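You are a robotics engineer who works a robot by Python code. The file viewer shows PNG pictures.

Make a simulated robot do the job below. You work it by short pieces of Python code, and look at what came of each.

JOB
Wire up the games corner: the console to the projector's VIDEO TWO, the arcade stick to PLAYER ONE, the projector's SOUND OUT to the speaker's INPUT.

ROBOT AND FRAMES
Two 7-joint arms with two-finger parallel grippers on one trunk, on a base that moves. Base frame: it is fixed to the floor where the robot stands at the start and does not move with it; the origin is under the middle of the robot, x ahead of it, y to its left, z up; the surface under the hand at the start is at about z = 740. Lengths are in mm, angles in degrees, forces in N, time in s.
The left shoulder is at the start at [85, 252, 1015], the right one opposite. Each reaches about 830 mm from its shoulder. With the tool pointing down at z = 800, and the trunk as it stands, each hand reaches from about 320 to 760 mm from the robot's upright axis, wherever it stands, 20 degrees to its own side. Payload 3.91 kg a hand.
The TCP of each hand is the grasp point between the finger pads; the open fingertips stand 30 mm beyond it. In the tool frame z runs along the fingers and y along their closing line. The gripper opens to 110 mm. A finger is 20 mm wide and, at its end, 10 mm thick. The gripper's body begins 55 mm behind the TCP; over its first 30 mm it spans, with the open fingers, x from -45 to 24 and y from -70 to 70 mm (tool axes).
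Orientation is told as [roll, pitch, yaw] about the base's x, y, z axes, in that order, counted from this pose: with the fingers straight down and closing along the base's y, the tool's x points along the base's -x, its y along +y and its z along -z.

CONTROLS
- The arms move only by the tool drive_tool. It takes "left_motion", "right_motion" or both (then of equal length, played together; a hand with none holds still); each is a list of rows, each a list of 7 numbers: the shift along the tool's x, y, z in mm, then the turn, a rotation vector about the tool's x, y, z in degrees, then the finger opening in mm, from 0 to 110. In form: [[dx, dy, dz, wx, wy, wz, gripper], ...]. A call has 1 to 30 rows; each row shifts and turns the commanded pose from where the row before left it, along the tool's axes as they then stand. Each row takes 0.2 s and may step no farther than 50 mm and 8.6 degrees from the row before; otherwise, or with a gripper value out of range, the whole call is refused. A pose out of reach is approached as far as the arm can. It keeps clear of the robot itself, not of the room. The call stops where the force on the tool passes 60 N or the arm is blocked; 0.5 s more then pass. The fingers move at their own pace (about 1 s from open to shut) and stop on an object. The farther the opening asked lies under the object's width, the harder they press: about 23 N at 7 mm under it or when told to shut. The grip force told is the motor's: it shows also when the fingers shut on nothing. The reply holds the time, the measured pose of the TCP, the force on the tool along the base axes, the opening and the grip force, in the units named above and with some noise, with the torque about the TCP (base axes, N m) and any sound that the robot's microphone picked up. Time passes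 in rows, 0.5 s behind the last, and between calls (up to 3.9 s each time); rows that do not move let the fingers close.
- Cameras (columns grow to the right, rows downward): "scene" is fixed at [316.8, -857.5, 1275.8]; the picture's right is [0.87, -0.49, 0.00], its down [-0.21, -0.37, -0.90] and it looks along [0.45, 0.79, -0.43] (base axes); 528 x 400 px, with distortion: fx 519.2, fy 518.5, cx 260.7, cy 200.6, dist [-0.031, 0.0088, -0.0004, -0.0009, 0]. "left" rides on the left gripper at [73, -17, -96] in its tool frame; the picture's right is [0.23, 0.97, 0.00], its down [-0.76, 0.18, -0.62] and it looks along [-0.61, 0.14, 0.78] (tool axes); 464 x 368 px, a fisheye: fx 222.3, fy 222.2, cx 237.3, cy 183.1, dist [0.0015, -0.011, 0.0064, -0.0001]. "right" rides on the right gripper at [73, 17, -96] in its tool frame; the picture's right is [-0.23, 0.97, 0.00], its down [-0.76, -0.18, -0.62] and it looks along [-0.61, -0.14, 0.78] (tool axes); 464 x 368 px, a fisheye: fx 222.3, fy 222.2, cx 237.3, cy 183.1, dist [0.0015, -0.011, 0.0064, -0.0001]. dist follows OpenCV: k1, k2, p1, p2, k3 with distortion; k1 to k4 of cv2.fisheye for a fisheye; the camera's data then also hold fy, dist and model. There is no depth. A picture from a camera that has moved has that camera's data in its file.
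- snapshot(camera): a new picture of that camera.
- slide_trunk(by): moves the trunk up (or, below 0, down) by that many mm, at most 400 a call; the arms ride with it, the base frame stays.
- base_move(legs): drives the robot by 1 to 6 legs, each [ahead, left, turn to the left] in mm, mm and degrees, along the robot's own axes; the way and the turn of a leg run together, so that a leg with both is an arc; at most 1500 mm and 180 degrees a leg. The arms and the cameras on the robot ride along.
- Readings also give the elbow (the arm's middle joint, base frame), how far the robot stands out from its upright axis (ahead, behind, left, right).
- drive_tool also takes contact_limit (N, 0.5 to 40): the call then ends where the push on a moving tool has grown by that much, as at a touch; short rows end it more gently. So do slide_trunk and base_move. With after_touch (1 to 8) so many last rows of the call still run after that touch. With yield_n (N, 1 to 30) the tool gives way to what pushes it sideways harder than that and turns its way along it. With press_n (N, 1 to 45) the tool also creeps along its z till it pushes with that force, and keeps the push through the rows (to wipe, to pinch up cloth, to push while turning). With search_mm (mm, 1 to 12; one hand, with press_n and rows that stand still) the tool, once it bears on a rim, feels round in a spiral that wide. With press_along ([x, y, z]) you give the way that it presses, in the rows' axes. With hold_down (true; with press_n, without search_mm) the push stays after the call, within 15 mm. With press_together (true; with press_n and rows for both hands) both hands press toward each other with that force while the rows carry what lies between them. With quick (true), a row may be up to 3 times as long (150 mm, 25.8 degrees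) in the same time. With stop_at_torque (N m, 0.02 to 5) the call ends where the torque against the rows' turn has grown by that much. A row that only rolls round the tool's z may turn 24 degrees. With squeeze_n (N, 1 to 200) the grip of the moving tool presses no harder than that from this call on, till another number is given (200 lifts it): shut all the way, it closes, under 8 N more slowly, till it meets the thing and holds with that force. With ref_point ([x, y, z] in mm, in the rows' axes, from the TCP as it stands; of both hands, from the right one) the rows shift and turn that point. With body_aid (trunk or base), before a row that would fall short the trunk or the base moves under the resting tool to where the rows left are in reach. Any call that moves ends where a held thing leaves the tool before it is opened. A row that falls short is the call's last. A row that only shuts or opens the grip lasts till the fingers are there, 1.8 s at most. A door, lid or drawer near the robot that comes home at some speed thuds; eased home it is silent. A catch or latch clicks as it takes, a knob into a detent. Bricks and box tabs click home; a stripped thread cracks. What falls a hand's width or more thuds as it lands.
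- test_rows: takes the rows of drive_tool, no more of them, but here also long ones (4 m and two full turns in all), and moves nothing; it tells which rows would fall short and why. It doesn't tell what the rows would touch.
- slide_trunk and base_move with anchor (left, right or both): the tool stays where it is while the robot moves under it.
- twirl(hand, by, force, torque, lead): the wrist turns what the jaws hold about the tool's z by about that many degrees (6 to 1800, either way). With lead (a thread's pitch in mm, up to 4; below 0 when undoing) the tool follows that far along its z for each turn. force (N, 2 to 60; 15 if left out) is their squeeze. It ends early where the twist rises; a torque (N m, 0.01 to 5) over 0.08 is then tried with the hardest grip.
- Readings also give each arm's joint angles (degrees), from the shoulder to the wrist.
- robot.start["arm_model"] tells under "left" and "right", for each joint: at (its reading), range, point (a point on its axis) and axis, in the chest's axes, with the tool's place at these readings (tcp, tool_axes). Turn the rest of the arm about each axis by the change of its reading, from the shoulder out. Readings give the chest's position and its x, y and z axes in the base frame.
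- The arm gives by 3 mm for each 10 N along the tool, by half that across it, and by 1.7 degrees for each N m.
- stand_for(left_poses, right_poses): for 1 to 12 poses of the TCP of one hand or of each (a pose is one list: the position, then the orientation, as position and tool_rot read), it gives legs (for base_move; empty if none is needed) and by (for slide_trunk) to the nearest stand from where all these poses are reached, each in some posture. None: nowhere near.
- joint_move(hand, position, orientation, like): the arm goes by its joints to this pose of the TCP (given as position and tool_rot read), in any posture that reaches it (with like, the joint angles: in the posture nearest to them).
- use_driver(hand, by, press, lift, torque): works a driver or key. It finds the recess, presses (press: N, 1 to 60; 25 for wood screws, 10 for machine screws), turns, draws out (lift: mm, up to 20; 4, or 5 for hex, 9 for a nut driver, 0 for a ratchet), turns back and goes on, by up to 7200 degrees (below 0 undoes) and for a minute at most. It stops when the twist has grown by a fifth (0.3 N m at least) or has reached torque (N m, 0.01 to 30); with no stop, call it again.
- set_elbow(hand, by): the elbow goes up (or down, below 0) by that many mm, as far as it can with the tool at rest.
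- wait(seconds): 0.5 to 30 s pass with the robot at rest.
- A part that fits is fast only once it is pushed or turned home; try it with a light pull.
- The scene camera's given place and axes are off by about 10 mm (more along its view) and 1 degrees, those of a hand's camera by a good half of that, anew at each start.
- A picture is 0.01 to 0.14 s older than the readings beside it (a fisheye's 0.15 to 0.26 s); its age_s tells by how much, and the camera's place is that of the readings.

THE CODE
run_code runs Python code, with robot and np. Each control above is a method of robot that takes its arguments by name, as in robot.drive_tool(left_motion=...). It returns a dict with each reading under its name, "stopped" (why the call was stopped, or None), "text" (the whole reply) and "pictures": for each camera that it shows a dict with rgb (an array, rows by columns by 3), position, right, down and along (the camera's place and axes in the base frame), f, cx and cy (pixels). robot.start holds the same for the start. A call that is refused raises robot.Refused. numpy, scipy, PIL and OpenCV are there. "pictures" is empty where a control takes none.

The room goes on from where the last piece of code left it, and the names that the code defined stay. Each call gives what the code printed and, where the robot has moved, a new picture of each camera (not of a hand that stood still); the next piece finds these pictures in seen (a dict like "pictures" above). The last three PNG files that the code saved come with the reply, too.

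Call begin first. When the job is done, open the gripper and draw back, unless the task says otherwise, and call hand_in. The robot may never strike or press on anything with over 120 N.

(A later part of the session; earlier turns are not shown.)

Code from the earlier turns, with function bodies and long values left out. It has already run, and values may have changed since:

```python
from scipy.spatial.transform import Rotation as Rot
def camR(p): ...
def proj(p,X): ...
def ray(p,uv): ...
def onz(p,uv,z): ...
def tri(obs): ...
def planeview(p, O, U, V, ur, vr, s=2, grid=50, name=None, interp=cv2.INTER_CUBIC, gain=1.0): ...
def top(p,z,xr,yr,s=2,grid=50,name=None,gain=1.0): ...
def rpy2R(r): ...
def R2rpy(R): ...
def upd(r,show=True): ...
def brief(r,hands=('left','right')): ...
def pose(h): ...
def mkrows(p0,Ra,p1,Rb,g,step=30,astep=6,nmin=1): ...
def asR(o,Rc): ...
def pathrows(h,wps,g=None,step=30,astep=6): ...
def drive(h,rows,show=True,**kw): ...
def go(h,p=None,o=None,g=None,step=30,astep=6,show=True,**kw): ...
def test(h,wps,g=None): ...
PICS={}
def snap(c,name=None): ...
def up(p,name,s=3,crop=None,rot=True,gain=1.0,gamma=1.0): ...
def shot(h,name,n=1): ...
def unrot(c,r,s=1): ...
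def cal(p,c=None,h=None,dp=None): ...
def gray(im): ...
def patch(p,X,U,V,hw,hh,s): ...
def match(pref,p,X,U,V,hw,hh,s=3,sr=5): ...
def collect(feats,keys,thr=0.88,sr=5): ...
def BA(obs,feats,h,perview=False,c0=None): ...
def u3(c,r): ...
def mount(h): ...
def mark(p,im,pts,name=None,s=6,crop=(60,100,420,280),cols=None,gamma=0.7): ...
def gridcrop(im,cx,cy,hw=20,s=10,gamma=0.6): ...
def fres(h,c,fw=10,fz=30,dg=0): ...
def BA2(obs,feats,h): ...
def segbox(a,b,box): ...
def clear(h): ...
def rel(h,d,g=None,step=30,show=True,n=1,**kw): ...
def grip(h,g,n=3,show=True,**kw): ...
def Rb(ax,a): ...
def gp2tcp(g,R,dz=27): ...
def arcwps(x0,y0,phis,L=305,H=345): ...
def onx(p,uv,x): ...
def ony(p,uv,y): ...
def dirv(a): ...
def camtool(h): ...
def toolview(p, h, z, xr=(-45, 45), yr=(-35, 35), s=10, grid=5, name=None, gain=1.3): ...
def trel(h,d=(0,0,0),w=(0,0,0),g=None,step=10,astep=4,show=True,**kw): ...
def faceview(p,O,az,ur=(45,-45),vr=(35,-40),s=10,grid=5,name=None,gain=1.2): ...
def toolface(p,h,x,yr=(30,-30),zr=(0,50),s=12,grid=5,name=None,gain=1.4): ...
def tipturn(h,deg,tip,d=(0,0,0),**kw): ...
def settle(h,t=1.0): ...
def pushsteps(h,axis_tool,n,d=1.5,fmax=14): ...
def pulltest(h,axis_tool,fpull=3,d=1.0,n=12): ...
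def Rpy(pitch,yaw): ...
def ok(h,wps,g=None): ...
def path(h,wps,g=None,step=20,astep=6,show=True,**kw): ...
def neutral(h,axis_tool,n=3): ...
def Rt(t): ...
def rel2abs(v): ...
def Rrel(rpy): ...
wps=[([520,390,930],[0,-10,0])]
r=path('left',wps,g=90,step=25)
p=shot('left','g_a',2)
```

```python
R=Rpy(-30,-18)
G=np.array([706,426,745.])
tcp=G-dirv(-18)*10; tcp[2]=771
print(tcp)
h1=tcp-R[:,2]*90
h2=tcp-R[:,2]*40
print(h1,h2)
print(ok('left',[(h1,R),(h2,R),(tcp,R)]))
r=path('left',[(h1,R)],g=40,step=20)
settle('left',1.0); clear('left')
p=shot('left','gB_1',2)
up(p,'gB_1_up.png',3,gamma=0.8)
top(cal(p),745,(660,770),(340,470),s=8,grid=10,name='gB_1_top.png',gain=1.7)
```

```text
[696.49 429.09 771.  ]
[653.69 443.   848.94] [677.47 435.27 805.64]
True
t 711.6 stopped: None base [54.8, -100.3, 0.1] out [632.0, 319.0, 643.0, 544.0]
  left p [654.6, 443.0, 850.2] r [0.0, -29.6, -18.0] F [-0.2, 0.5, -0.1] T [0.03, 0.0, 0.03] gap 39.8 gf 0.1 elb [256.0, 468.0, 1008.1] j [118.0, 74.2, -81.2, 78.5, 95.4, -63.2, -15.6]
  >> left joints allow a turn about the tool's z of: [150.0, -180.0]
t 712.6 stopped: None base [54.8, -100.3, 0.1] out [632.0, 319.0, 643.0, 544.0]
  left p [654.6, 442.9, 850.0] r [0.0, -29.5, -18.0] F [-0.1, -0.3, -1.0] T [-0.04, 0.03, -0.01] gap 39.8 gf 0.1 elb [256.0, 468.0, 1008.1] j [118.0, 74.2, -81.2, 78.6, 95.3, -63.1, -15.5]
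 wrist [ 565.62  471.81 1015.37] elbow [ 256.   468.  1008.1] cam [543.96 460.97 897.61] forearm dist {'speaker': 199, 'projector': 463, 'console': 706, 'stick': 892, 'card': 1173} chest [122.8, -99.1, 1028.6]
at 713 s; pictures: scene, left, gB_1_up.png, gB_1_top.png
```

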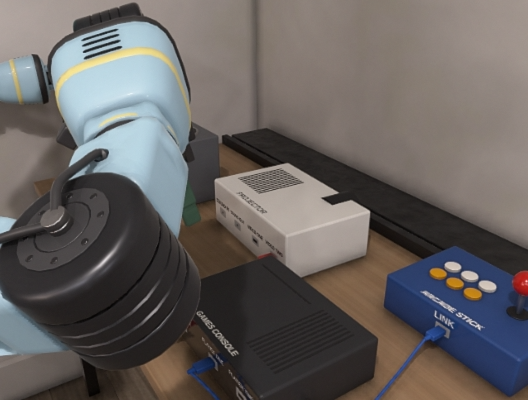

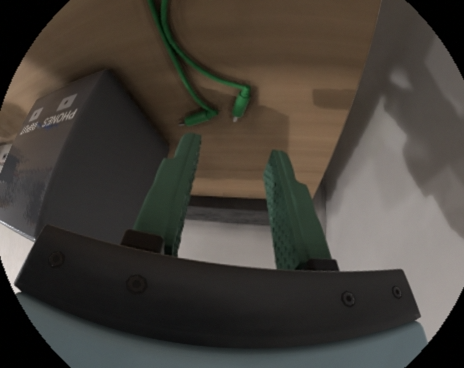

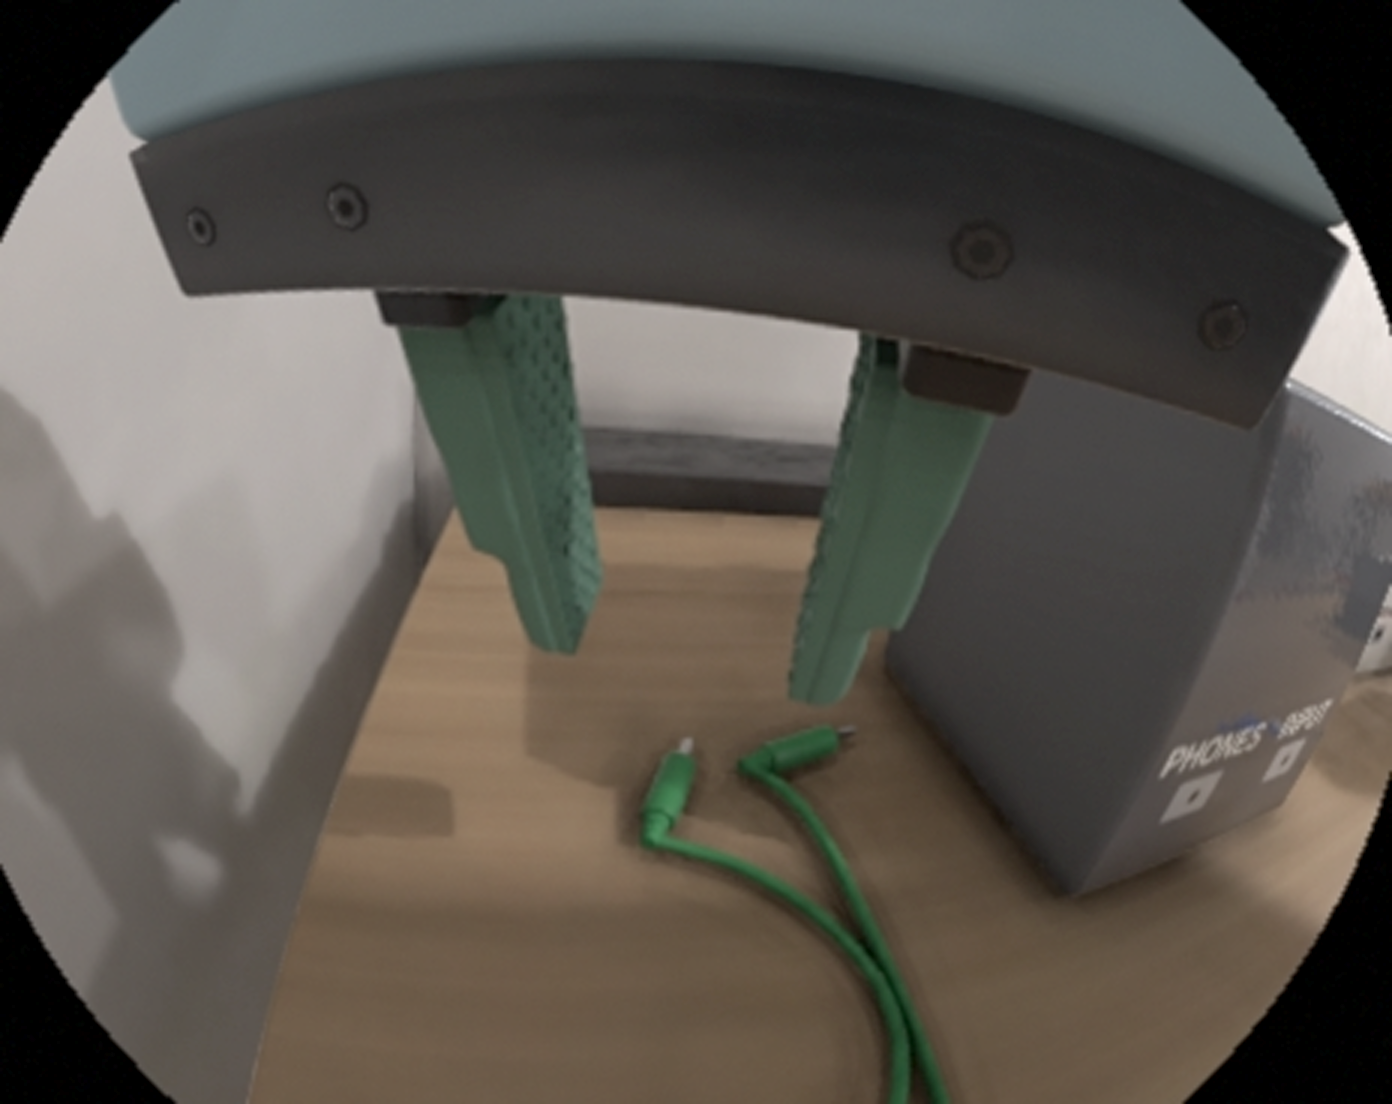

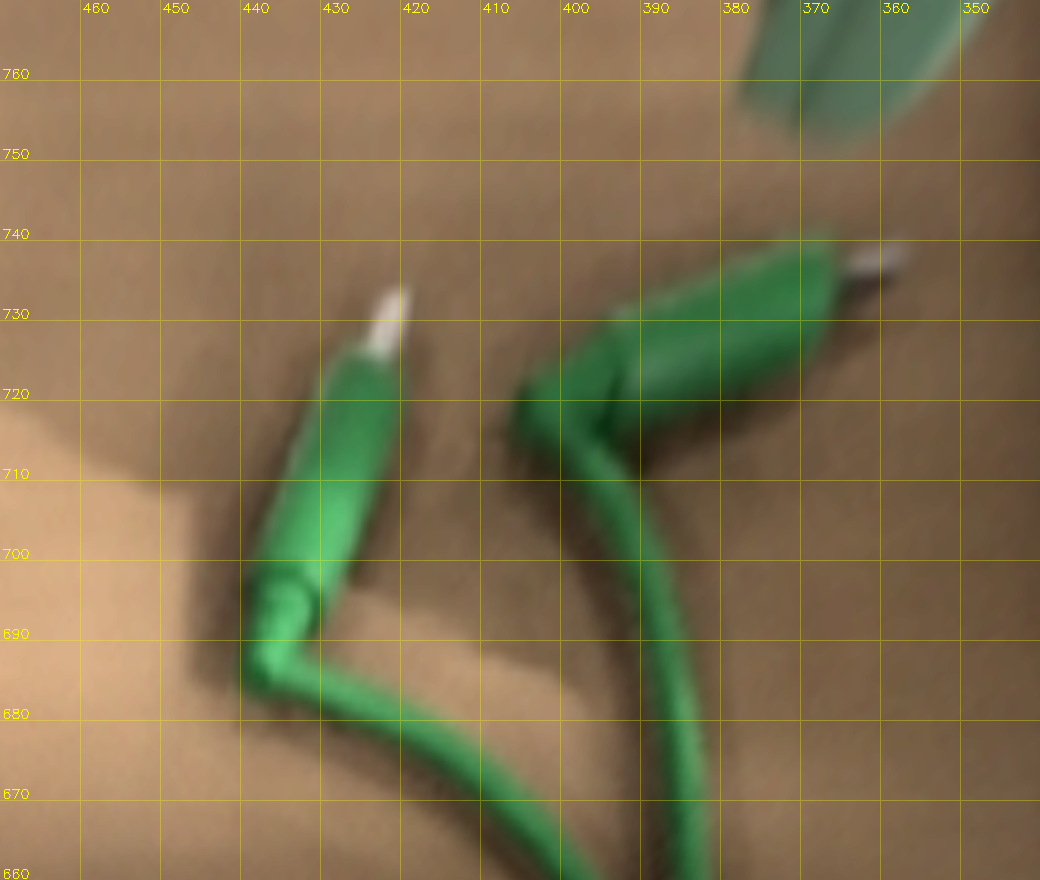

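```python
R=Rpy(-30,-19.7)
tcp=np.array([697.2,432.8,771.])
h2=tcp+[0,0,25]
r=path('left',[(tcp-R[:,2]*50+[0,0,10],R),(h2,R)],g=20,step=12)
settle('left',1.0); clear('left')
p=shot('left','gB_2',2)
up(p,'gB_2_up.png',3,gamma=0.8)
top(cal(p),745,(670,750),(390,470),s=12,grid=10,name='gB_2_top.png',gain=1.7)
```

```text
t 714.5 stopped: None base [54.9, -100.3, 0.1] out [672.0, 319.0, 631.0, 544.0]
  left p [698.1, 433.2, 796.2] r [-0.2, -30.4, -19.7] F [0.1, -0.2, 0.0] T [0.03, 0.04, 0.0] gap 20.1 gf 0.0 elb [300.3, 442.0, 983.6] j [112.2, 65.5, -81.0, 67.3, 97.1, -57.0, -21.8]
  >> left joints allow a turn about the tool's z of: [150.0, -190.0]
t 715.5 stopped: None base [54.8, -100.3, 0.1] out [672.0, 319.0, 631.0, 544.0]
  left p [697.8, 433.0, 796.4] r [-0.1, -30.4, -19.7] F [-0.8, 0.3, 0.7] T [0.02, 0.02, 0.03] gap 20.1 gf 0.1 elb [300.3, 442.0, 983.6] j [112.2, 65.6, -81.0, 67.4, 97.0, -57.0, -21.7]
 wrist [607.39 465.72 960.28] elbow [300.3 442.  983.6] cam [587.1  454.76 842.29] forearm dist {'speaker': 156, 'projector': 425, 'console': 681, 'stick': 863, 'card': 1158} chest [122.8, -99.1, 1028.6]
at 715 s; pictures: scene, left, gB_2_up.png, gB_2_top.png
```

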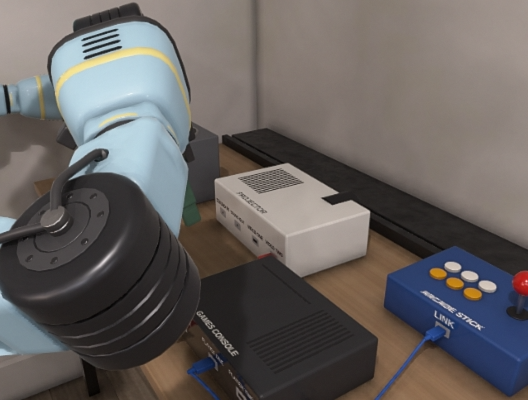

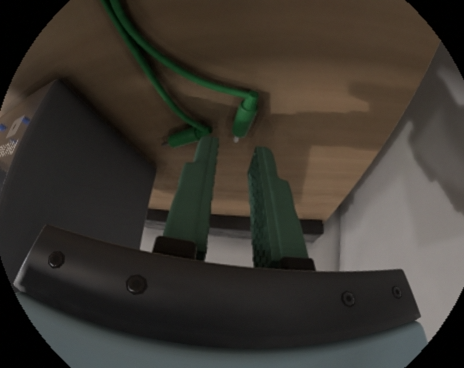

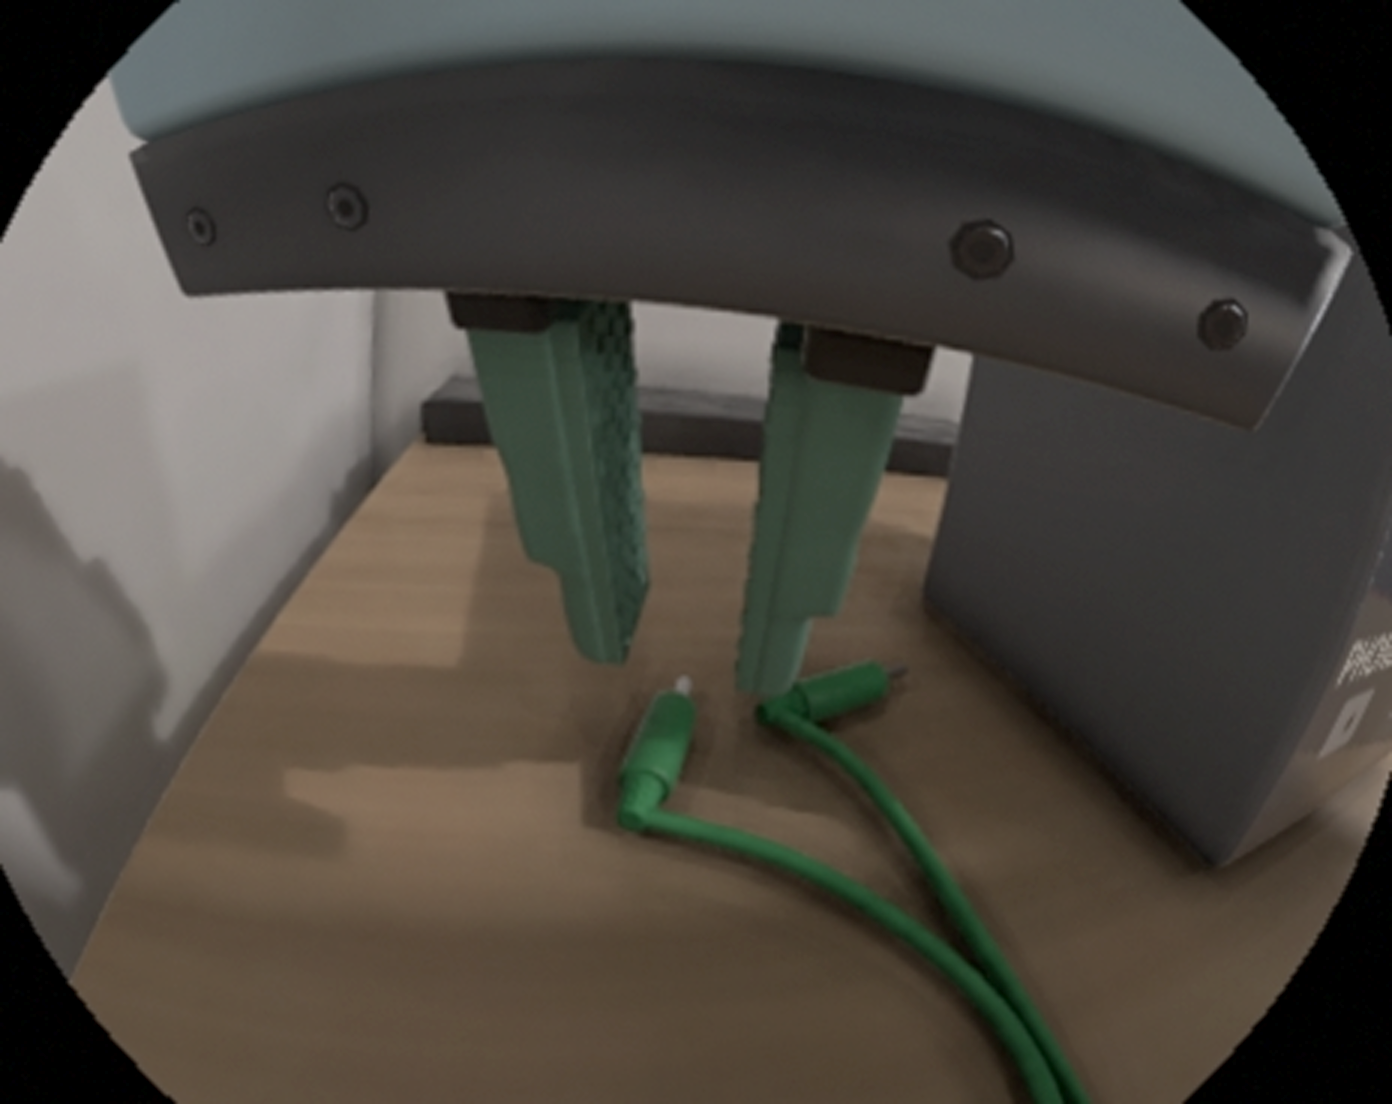

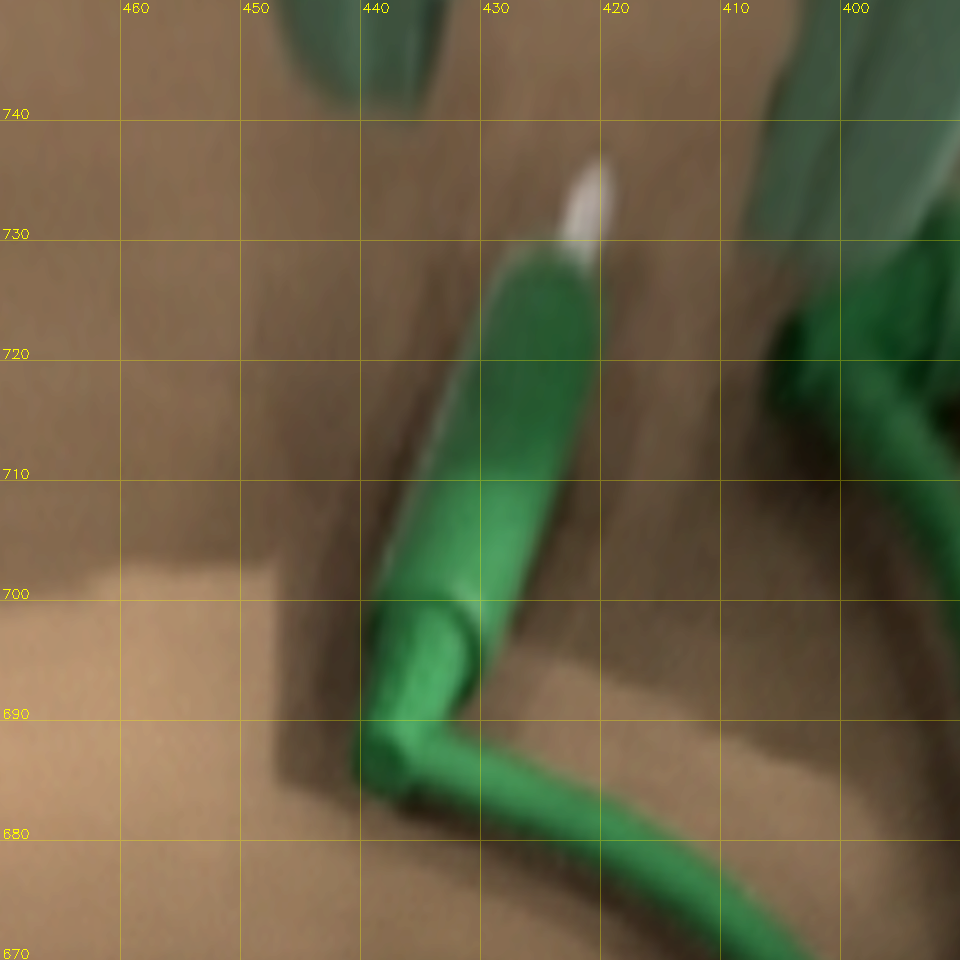

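```python
r=rel('left',[0,0.3,-16],step=6)
r=rel('left',[0,0,-14],step=0.8,contact_limit=4)
settle('left',0.6)
p=shot('left','gB_3',2)
up(p,'gB_3_up.png',6,crop=None,gamma=0.8) if False else None
up(p,'gB_3_up.png',3,gamma=0.8)
```

```text
t 716.3 stopped: None base [54.8, -100.3, 0.1] out [673.0, 319.0, 631.0, 544.0]
  left p [697.4, 432.3, 780.5] r [-0.2, -30.4, -19.6] F [0.2, 1.4, -0.5] T [0.02, 0.01, 0.03] gap 20.1 gf 0.0 elb [304.8, 442.8, 979.2] j [110.3, 65.0, -80.9, 66.6, 97.3, -55.3, -22.5]
  >> left joints allow a turn about the tool's z of: [150.0, -190.0]
t 720.1 stopped: stopped in row 17 (left hand): the force on the tool changed by as much as was asked; the commanded pose now lies on the row's line, as far along as the tool got base [54.8, -100.3, 0.1] out [672.0, 319.0, 631.0, 544.0]
  left p [698.0, 432.5, 771.0] r [-0.1, -30.4, -19.7] F [0.0, -0.6, 1.2] T [0.01, -0.01, -0.01] gap 20.1 gf 0.1 elb [303.3, 442.4, 974.8] j [109.1, 64.8, -80.7, 66.2, 97.3, -54.3, -22.9]
  >> left joints allow a turn about the tool's z of: [150.0, -190.0]
  >> stopped in row 17 (left hand): the force on the tool changed by as much as was asked; the commanded pose now lies on the row's line, as far along as the tool got
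t 720.8 stopped: None base [54.8, -100.3, 0.1] out [672.0, 319.0, 631.0, 544.0]
  left p [698.1, 432.5, 771.1] r [-0.1, -30.3, -19.7] F [0.1, -0.3, 0.5] T [0.01, 0.0, 0.04] gap 20.1 gf 0.1 elb [303.3, 442.4, 974.8] j [109.1, 64.8, -80.7, 66.2, 97.3, -54.3, -22.9]
at 721 s; pictures: scene, left, gB_3_up.png
```

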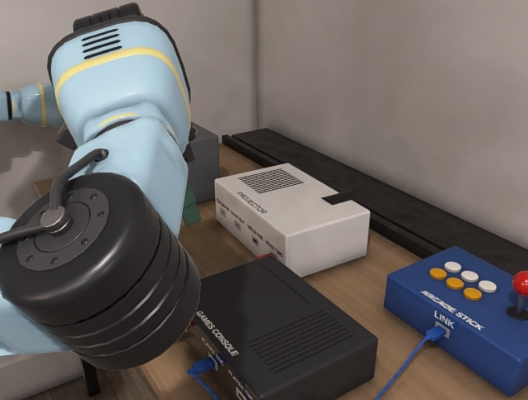

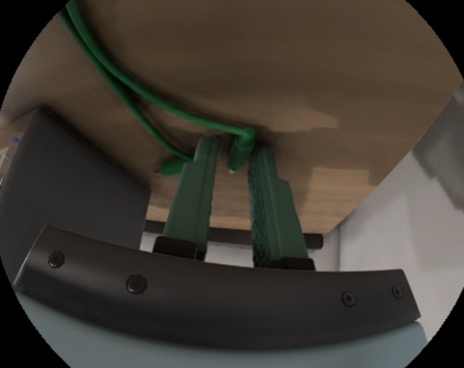

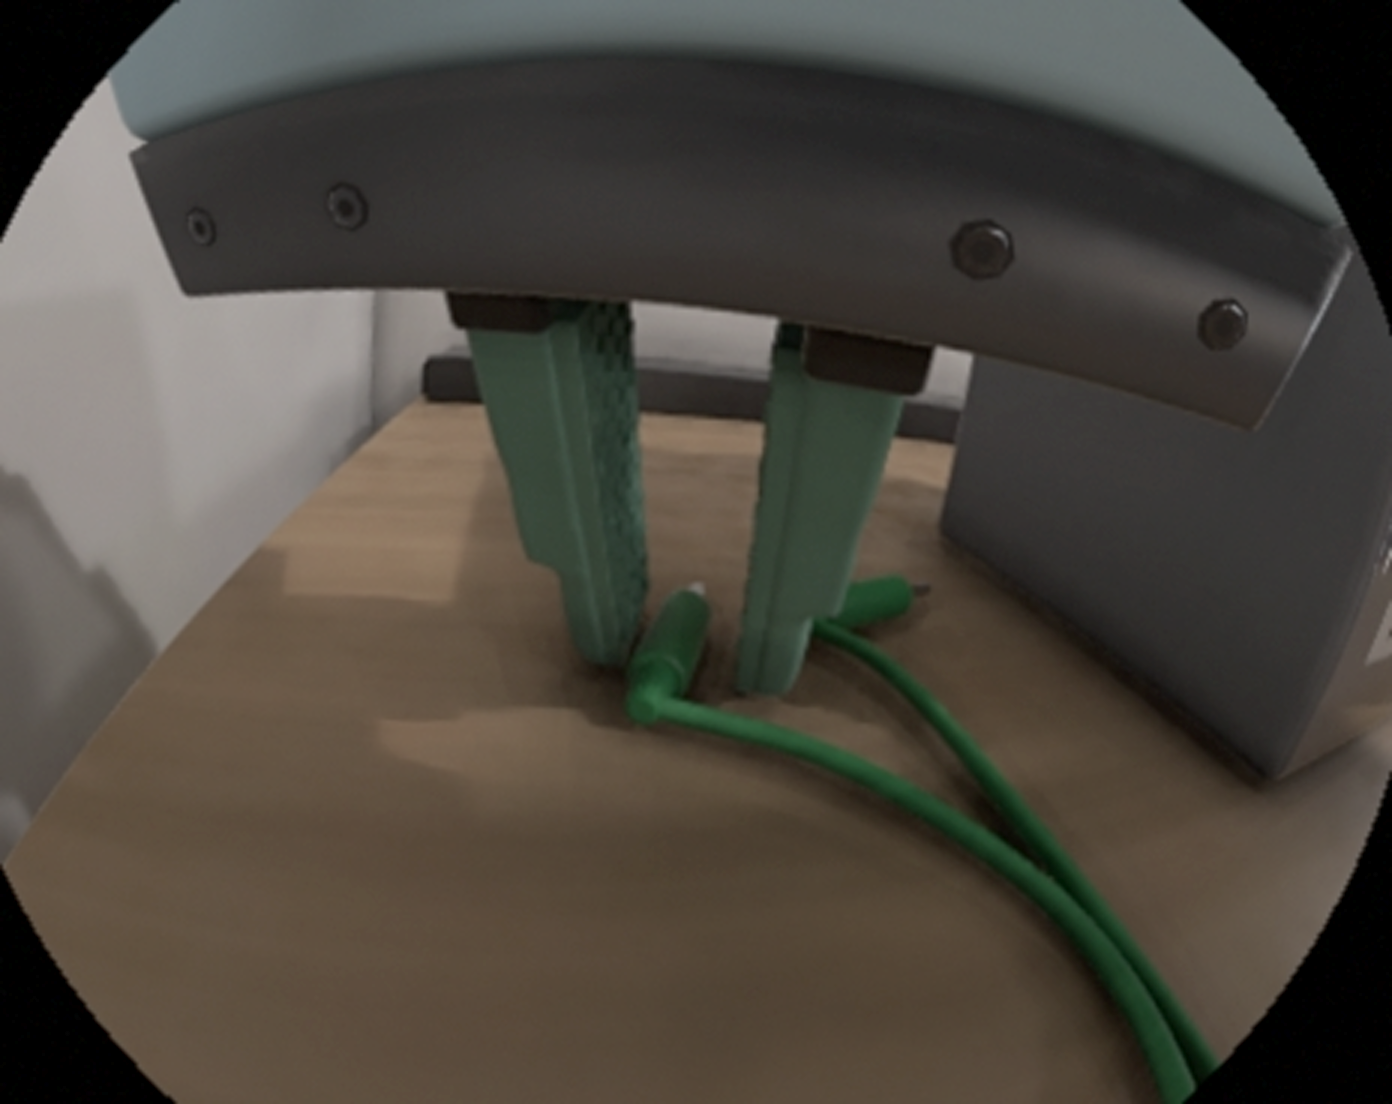

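```python
p=PICS['gB_3']
top(cal(p),745,(670,750),(390,470),s=10,grid=10,name='gB_3_top745.png',gain=1.7)
top(cal(p),740,(670,750),(390,470),s=10,grid=10,name='gB_3_top740.png',gain=1.7)
P,R=pose('left')
for y in (10,-10):
    c=P+R@np.array([10,y,30]); print(c, proj(cal(p),c))
for nm,uv in dict(Lin=(625,662),Rin=(740,692)).items():
    print(nm,onz(cal(p),unrot(uv[0],uv[1],3),740))
```

```text
[707.58 439.67 740.14] [[257.53 145.58]]
[700.82 420.85 740.17] [[223.13 138.61]]
Lin [709.06 438.08 740.  ]
Rin [699.12 417.45 740.  ]
at 721 s; pictures: gB_3_top745.png, gB_3_top740.png
```

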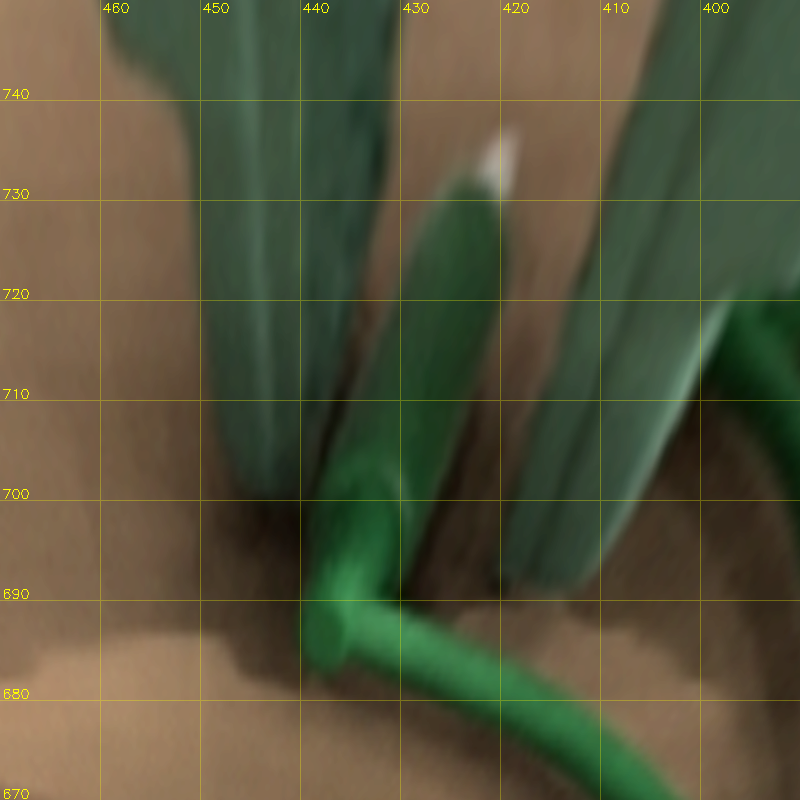

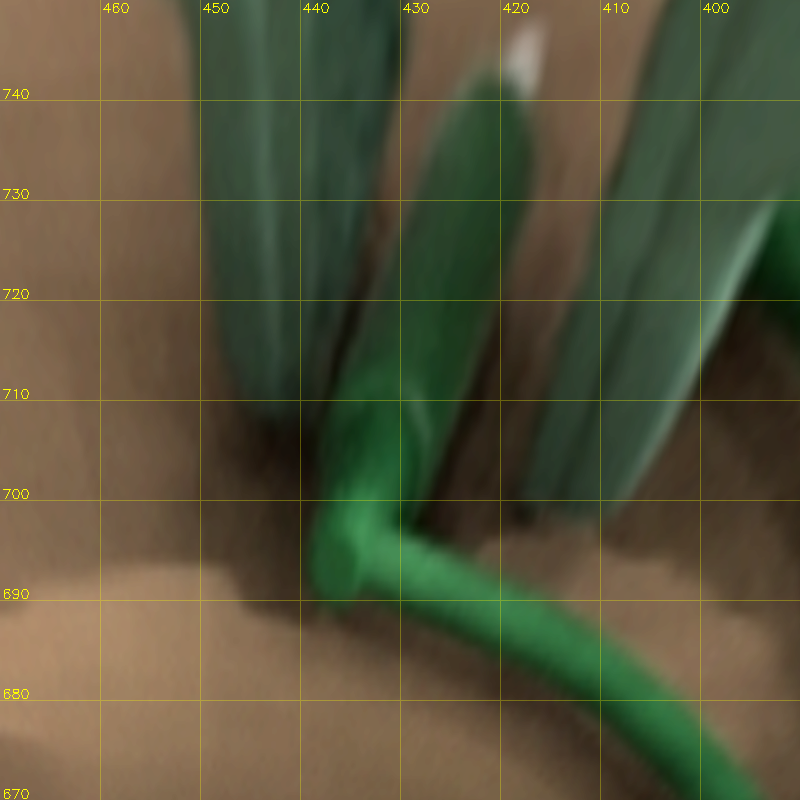

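```python
P,R=pose('left')
r=rel('left',R[:,1]*3.0+np.array([0,0,0.3]),step=1.5)
grip('left',0,6)
settle('left',0.6)
p=shot('left','gB_4',2)
GB_P,GB_R=pose('left')
r=rel('left',[0,0,35],step=5)
settle('left',1.0)
p=shot('left','gB_5',2)
from PIL import Image
def zoom(p,box,s=8,gamma=0.75):
    im=Image.fromarray(p['rgb']).crop(box).resize(((box[2]-box[0])*s,(box[3]-box[1])*s),Image.BICUBIC).rotate(180)
    a=np.asarray(im).astype(float)/255
    return (255*a**gamma).astype(np.uint8)
Image.fromarray(np.hstack([zoom(PICS['gB_4'],(185,110,285,210)),zoom(PICS['gB_5'],(185,110,285,210))])).save('gB_45.png')
```

```text
t 722.0 stopped: None base [54.8, -100.3, 0.1] out [673.0, 319.0, 632.0, 544.0]
  left p [699.0, 435.2, 770.3] r [-0.1, -30.4, -19.7] F [0.1, 0.8, 0.5] T [0.01, -0.01, -0.03] gap 20.1 gf 0.5 elb [302.6, 441.0, 974.7] j [109.1, 64.5, -80.5, 65.4, 97.6, -54.5, -23.5]
  >> left joints allow a turn about the tool's z of: [140.0, -190.0]
t 723.6 stopped: None base [54.8, -100.3, 0.1] out [671.0, 319.0, 632.0, 544.0]
  left p [699.0, 435.7, 770.4] r [-0.1, -30.4, -19.7] F [-0.2, 0.5, -0.4] T [0.02, 0.01, -0.04] gap 9.8 gf 23.6 elb [302.6, 441.0, 974.7] j [109.0, 64.5, -80.4, 65.3, 97.6, -54.5, -23.6]
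  >> left joints allow a turn about the tool's z of: [140.0, -190.0]
t 724.2 stopped: None base [54.8, -100.3, 0.1] out [671.0, 319.0, 632.0, 544.0]
  left p [698.9, 435.7, 770.3] r [-0.1, -30.4, -19.7] F [0.1, -0.4, -0.6] T [-0.02, 0.02, 0.01] gap 9.8 gf 22.9 elb [302.6, 441.0, 974.7] j [109.0, 64.5, -80.4, 65.3, 97.6, -54.5, -23.6]
t 726.1 stopped: None base [54.8, -100.3, 0.1] out [671.0, 319.0, 633.0, 544.0]
  left p [696.9, 436.1, 805.6] r [-0.1, -30.4, -19.7] F [0.5, 0.4, -0.4] T [-0.02, -0.01, -0.01] gap 9.8 gf 23.2 elb [300.0, 441.4, 986.6] j [112.0, 65.6, -78.9, 67.0, 96.3, -58.8, -22.0]
  >> left joints allow a turn about the tool's z of: [150.0, -190.0]
t 727.1 stopped: None base [54.8, -100.3, 0.1] out [671.0, 319.0, 633.0, 544.0]
  left p [697.1, 436.0, 805.7] r [-0.1, -30.4, -19.7] F [0.0, 0.6, -0.9] T [0.02, -0.01, -0.05] gap 9.8 gf 23.3 elb [300.0, 441.4, 986.6] j [112.0, 65.5, -78.9, 67.0, 96.3, -58.8, -22.0]
at 727 s; pictures: scene, left, gB_45.png
```

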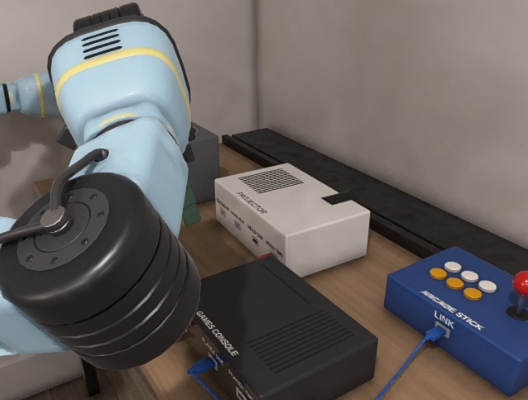

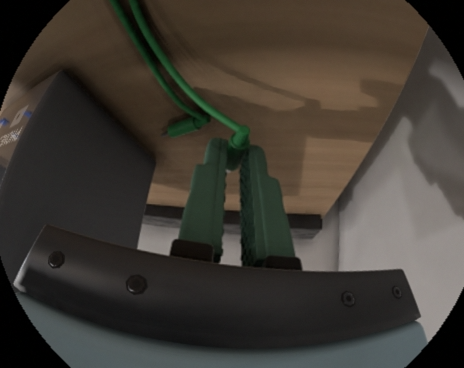

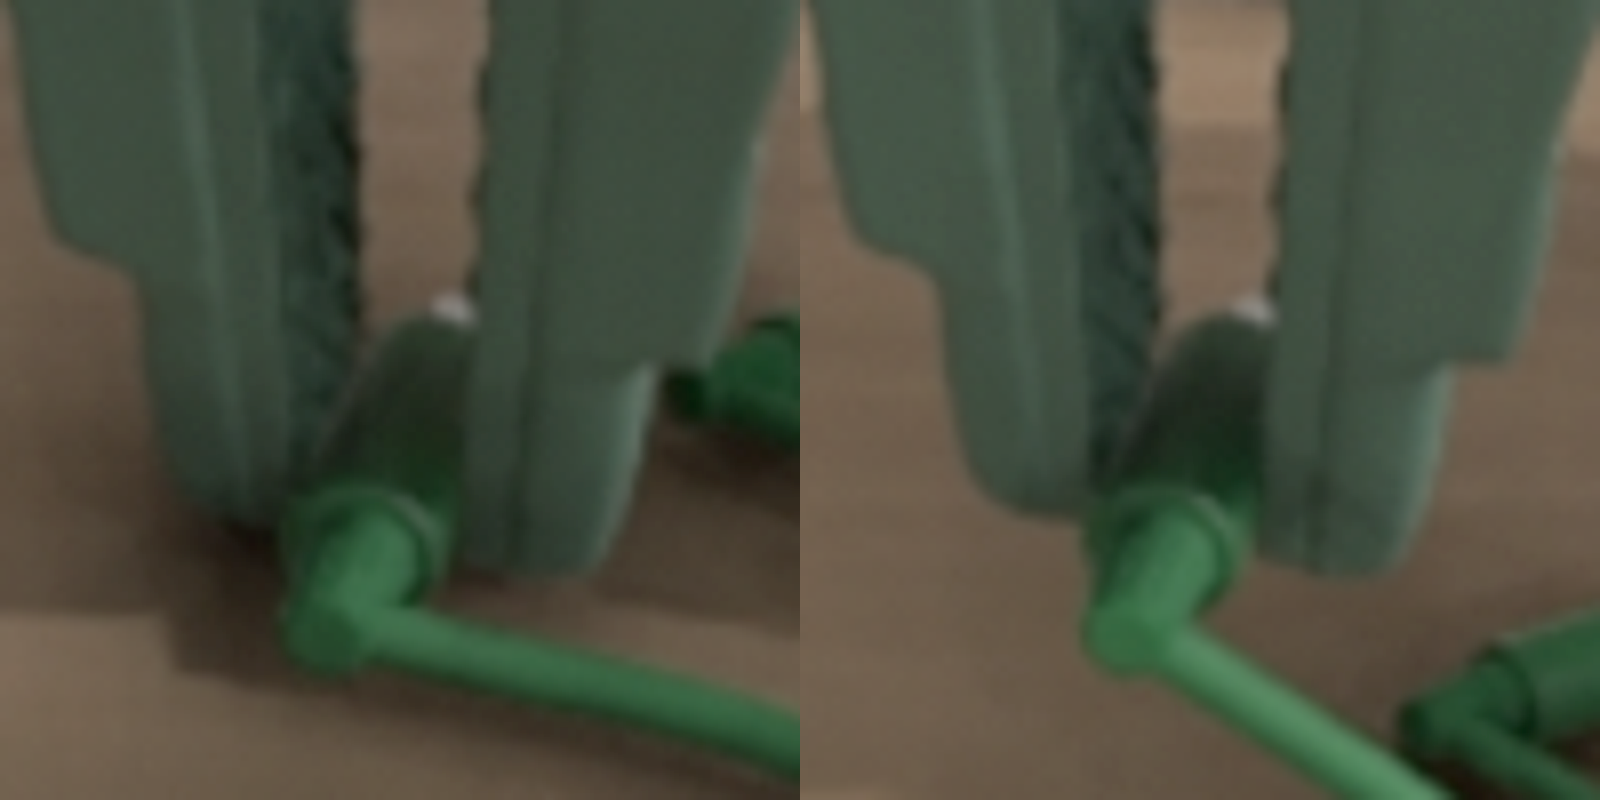

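```python
R0=Rpy(-30.4,-19.7); R1=Rpy(-30.4,4)
wps=[([600,430,812],R0),([575,370,812],Rpy(-30.4,-8)),([575,280,812],R1),([580,202,803],R1)]
print(ok('left',wps))
r=path('left',wps[:2],step=12); clear('left')
r=path('left',wps[2:],step=12); clear('left')
settle('left',1.0)
p=shot('left','in_1',2)
up(p,'in_1_up.png',3,gamma=0.8)
```

```text
True
t 730.5 stopped: None base [54.8, -100.3, 0.1] out [593.0, 319.0, 633.0, 544.0]
  left p [621.0, 332.1, 858.3] r [6.4, -28.6, -12.8] F [-0.1, 0.1, 0.2] T [0.02, 0.02, 0.01] gap 9.8 gf 22.7 elb [253.3, 466.8, 1013.6] j [123.1, 75.3, -86.2, 107.1, 73.8, -67.4, 23.5]
  >> left joints allow a turn about the tool's z of: [190.0, -150.0]
 wrist [468.88 380.96 961.13] elbow [ 253.3  466.8 1013.6] cam [507.41 374.67 847.41] forearm dist {'speaker': 192, 'projector': 423, 'console': 607, 'stick': 837, 'card': 1112} chest [122.3, -99.8, 1026.0]
t 733.8 stopped: None base [54.8, -100.3, 0.1] out [580.0, 318.0, 581.0, 544.0]
  left p [610.0, 190.6, 816.0] r [9.3, -30.5, 0.4] F [-0.5, 0.5, -0.9] T [0.0, 0.0, 0.0] gap 9.8 gf 23.0 elb [342.2, 413.6, 991.1] j [116.6, 56.9, -87.8, 118.6, 52.5, -83.1, 67.0]
  >> left joints allow a turn about the tool's z of: [260.0, -110.0]
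 wrist [447.23 194.97 913.92] elbow [342.2 413.6 991.1] cam [489.74 203.66 801.8 ] forearm dist {'speaker': 198, 'projector': 324, 'console': 420, 'stick': 685, 'card': 946} chest [121.3, -99.8, 1029.8]
t 734.8 stopped: None base [54.8, -100.3, 0.1] out [580.0, 318.0, 581.0, 544.0]
  left p [610.0, 190.8, 816.4] r [9.3, -30.5, 0.4] F [0.1, 0.0, 0.3] T [0.01, 0.01, 0.01] gap 9.8 gf 23.3 elb [342.8, 414.0, 991.3] j [116.7, 57.0, -87.8, 118.6, 52.5, -83.1, 67.0]
at 735 s; pictures: scene, left, in_1_up.png
```

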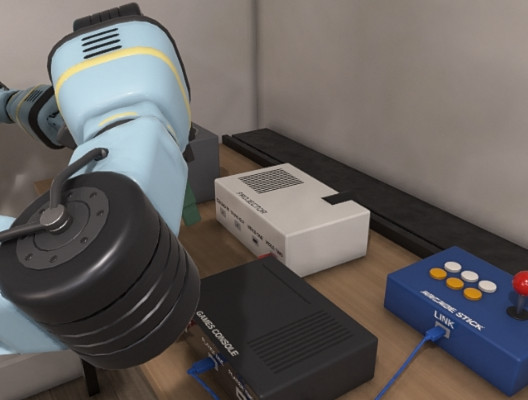

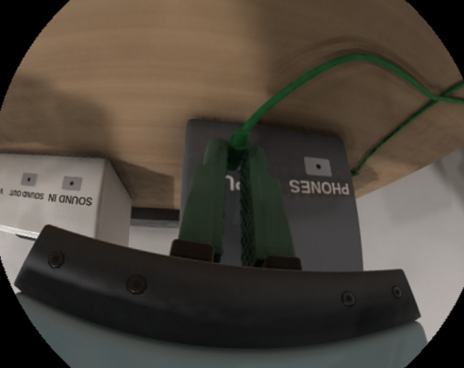

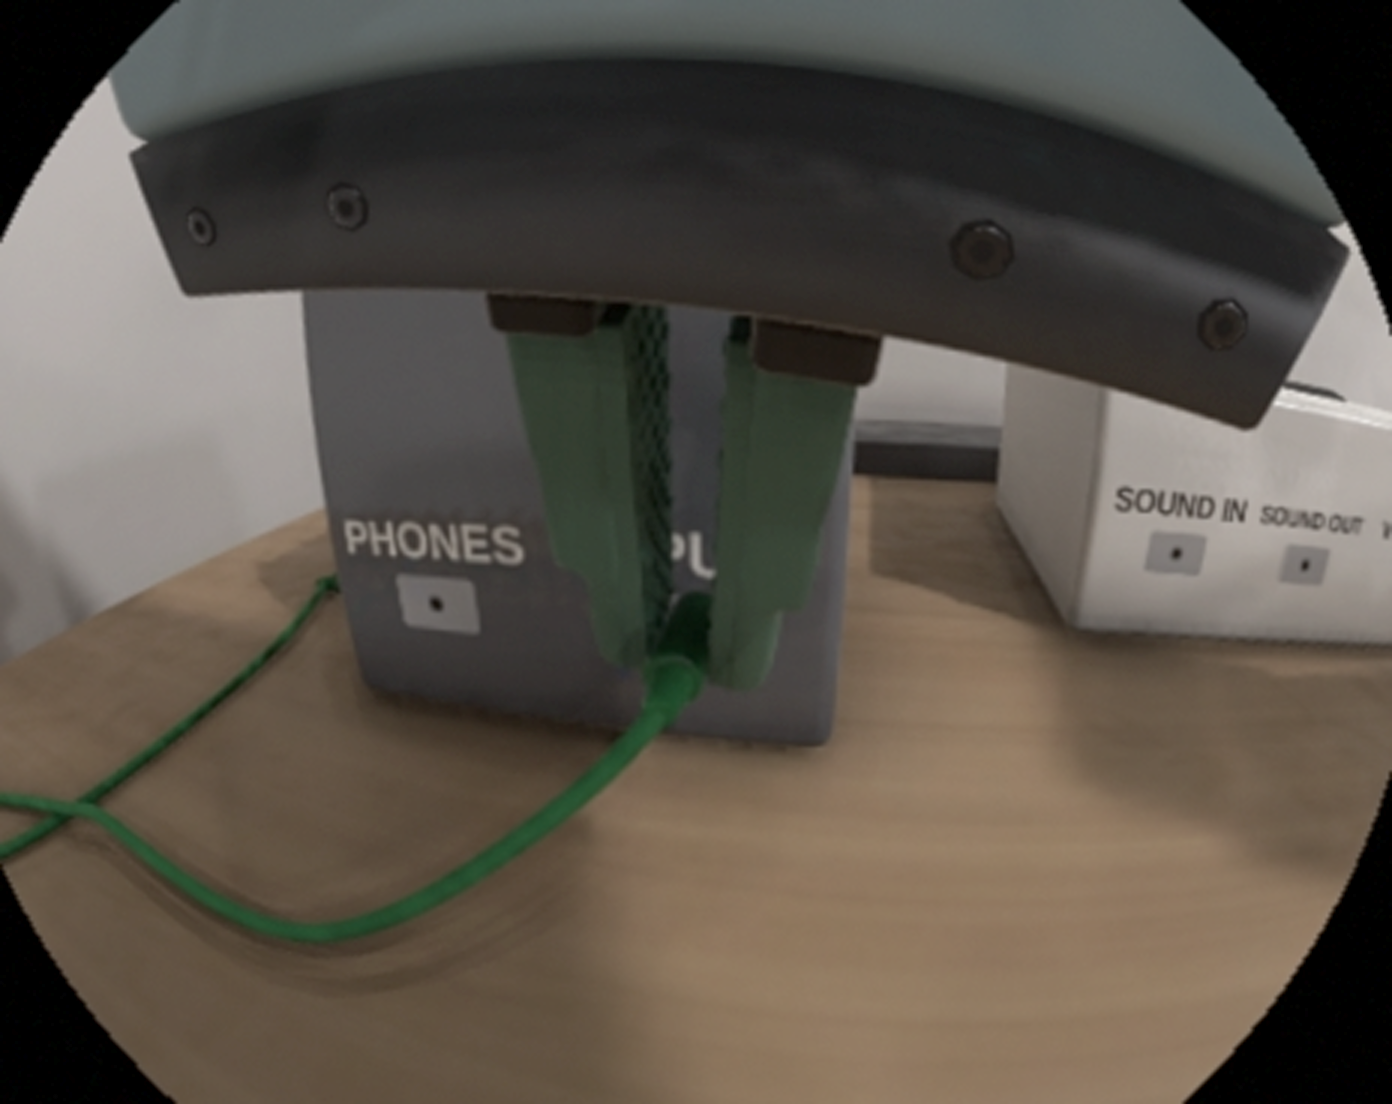

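```python
Rbad=R0.copy()
# which globals do the helpers use?
import types,builtins
used=set()
for k,v in list(globals().items()):
    if isinstance(v,types.FunctionType):
        def names(co):
            s=set(co.co_names)
            for c_ in co.co_consts:
                if isinstance(c_,types.CodeType): s|=names(c_)
            return s
        for nm_ in names(v.__code__):
            if nm_ in globals() and not isinstance(globals()[nm_],(types.FunctionType,types.ModuleType)): used.add(nm_)
print(sorted(used))
R0=np.diag([-1.,1,-1])
print(pose('left'))
```

```text
['BOX', 'CAL', 'FC', 'P0', 'PICS', 'R0', 'R2', 'Rot', 'Ry', 'S', 'T', 'Uz', 'robot']
(array([610. , 190.8, 816.4]), array([[-0.86, -0.09,  0.5 ],
       [-0.01,  0.99,  0.17],
       [-0.51,  0.14, -0.85]]))
at 735 s; pictures: none, as the robot has not moved
```

```python
Rgood=R0.copy()
def E(r): return Rot.from_euler('xyz',r,degrees=True).as_matrix()
def replay(p_,rpy_,wp):
    Rw=E(rpy_)@Rbad; rows=[]; pp=np.array(p_,float)
    for w in wp:
        rows+=mkrows(pp,Rw,np.array(w[0],float),w[1],0,12,6); pp,Rw=np.array(w[0],float),w[1]
    pt=np.array(p_,float); Rt=E(rpy_)@Rgood; out=[]
    for row in rows:
        pt=pt+Rt@np.array(row[:3]); Rt=Rt@Rot.from_rotvec(np.radians(row[3:6])).as_matrix(); out.append((pt.copy(),Rt.copy()))
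    return out
TIPB=GB_R.T@(np.array([734.5,420.3+2.4,745])-GB_P); print('tip in tool',TIPB)
o1=replay([697.1,436,805.7],[-0.1,-30.4,-19.7],wps[:2]); o2=replay([621,332.1,858.3],[6.4,-28.6,-12.8],wps[2:])
for pt,Rt in o1+o2:
    pts=[pt+Rt@np.array(v) for v in (TIPB,[-45,-70,-55],[-45,-70,-85],[-45,70,-55])]
    print(pt.round(0),*[q.round(0) for q in pts])
```

```text
tip in tool [-19.89  -0.17  41.  ]
[689. 432. 811.] [723. 420. 784.] [682. 361. 881.] [669. 366. 908.] [725. 495. 880.]
[681. 427. 817.] [714. 418. 787.] [681. 356. 887.] [669. 360. 914.] [718. 491. 884.]
[672. 423. 823.] [704. 415. 791.] [679. 351. 891.] [669. 354. 919.] [711. 487. 888.]
[664. 419. 828.] [694. 412. 795.] [678. 347. 896.] [669. 349. 924.] [704. 484. 892.]
[656. 415. 834.] [684. 409. 799.] [676. 342. 899.] [669. 344. 929.] [698. 481. 896.]
[648. 410. 839.] [674. 406. 803.] [674. 338. 903.] [669. 339. 932.] [690. 477. 900.]
[640. 406. 845.] [664. 404. 807.] [672. 334. 906.] [669. 335. 936.] [683. 474. 904.]
[631. 402. 851.] [654. 401. 811.] [670. 331. 909.] [669. 331. 939.] [676. 471. 908.]
[623. 398. 856.] [643. 397. 815.] [668. 328. 911.] [668. 328. 941.] [668. 468. 911.]
[623. 387. 857.] [646. 386. 817.] [661. 315. 915.] [658. 315. 944.] [665. 455. 916.]
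[622. 376. 857.] [649. 375. 820.] [653. 303. 917.] [648. 302. 947.] [662. 442. 920.]
[622. 365. 857.] [651. 364. 823.] [645. 290. 919.] [637. 290. 948.] [658. 430. 924.]
[621. 354. 857.] [654. 352. 825.] [637. 278. 920.] [626. 278. 948.] [653. 417. 928.]
[621. 344. 858.] [656. 341. 829.] [628. 267. 921.] [616. 266. 948.] [649. 405. 932.]
[620. 333. 858.] [657. 329. 832.] [620. 255. 921.] [605. 255. 947.] [644. 392. 935.]
[615. 322. 855.] [653. 320. 829.] [618. 244. 917.] [603. 244. 943.] [636. 382. 932.]
[610. 312. 851.] [647. 311. 825.] [614. 234. 913.] [600. 233. 939.] [628. 373. 929.]
[604. 302. 848.] [642. 303. 822.] [611. 224. 909.] [596. 222. 935.] [620. 363. 926.]
[598. 293. 844.] [636. 295. 819.] [608. 214. 905.] [593. 211. 931.] [611. 353. 922.]
[593. 283. 841.] [630. 286. 816.] [605. 204. 902.] [590. 201. 927.] [603. 343. 919.]
[587. 273. 837.] [625. 278. 812.] [602. 195. 898.] [587. 191. 923.] [595. 333. 916.]
[581. 263. 834.] [619. 269. 809.] [599. 185. 894.] [584. 180. 919.] [586. 323. 913.]
[585. 253. 831.] [623. 259. 807.] [603. 175. 891.] [588. 170. 917.] [590. 313. 911.]
[589. 242. 829.] [627. 249. 804.] [607. 165. 889.] [592. 160. 914.] [594. 303. 908.]
[593. 232. 826.] [631. 239. 801.] [611. 155. 886.] [596. 150. 912.] [598. 293. 906.]
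[597. 222. 824.] [635. 229. 799.] [615. 144. 884.] [600. 139. 909.] [603. 282. 903.]
[601. 212. 821.] [639. 219. 796.] [619. 134. 881.] [604. 129. 907.] [607. 272. 900.]
[605. 202. 819.] [643. 208. 794.] [623. 124. 879.] [608. 119. 904.] [611. 262. 898.]
[609. 192. 816.] [647. 198. 791.] [627. 114. 876.] [612. 109. 902.] [615. 252. 895.]
at 735 s; pictures: none, as the robot has not moved
```

```python
r=rel('left',[-28,0,0],step=8)
RIN=Rpy(-30.4,4)
r=path('left',[([582,202,812],RIN)],step=8,astep=3)
settle('left',1.0)
p=shot('left','in_2',2)
Image.fromarray(np.hstack([zoom(PICS['gB_5'],(185,110,285,210)),zoom(PICS['in_2'],(185,110,285,210))])).save('gB_cmp.png')
a=top(cal(PICS['in_2']),741,(600,720),(140,340),s=6,grid=10,name='sp_now.png',gain=1.7)
b=top(cal(PICS['g_a']),741,(600,720),(140,340),s=6,grid=10,name='sp_before.png',gain=1.7)
```

```text
t 735.9 stopped: None base [54.8, -100.3, 0.1] out [552.0, 318.0, 589.0, 544.0]
  left p [582.5, 191.4, 816.2] r [9.4, -30.5, 0.4] F [0.1, 0.0, -0.5] T [-0.01, 0.04, 0.01] gap 9.8 gf 23.1 elb [328.6, 423.9, 990.4] j [115.8, 59.7, -87.4, 124.7, 51.7, -85.0, 69.7]
  >> left joints allow a turn about the tool's z of: [260.0, -110.0]
t 737.0 stopped: None base [54.8, -100.3, 0.1] out [552.0, 318.0, 610.0, 544.0]
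  left p [582.2, 202.3, 812.3] r [0.0, -30.5, 4.0] F [-0.2, 0.0, 0.0] T [0.01, 0.0, 0.05] gap 9.8 gf 23.3 elb [301.8, 443.0, 986.9] j [113.5, 65.4, -85.1, 124.5, 55.2, -75.1, 67.2]
  >> left joints allow a turn about the tool's z of: [250.0, -110.0]
t 738.0 stopped: None base [54.8, -100.3, 0.1] out [552.0, 318.0, 609.0, 544.0]
  left p [582.3, 202.3, 812.1] r [0.0, -30.5, 4.0] F [0.8, 0.0, -0.1] T [0.0, 0.02, -0.01] gap 9.8 gf 23.5 elb [301.8, 443.0, 986.9] j [113.5, 65.4, -85.1, 124.5, 55.1, -75.1, 67.2]
at 738 s; pictures: scene, left, gB_cmp.png, sp_now.png, sp_before.png
```

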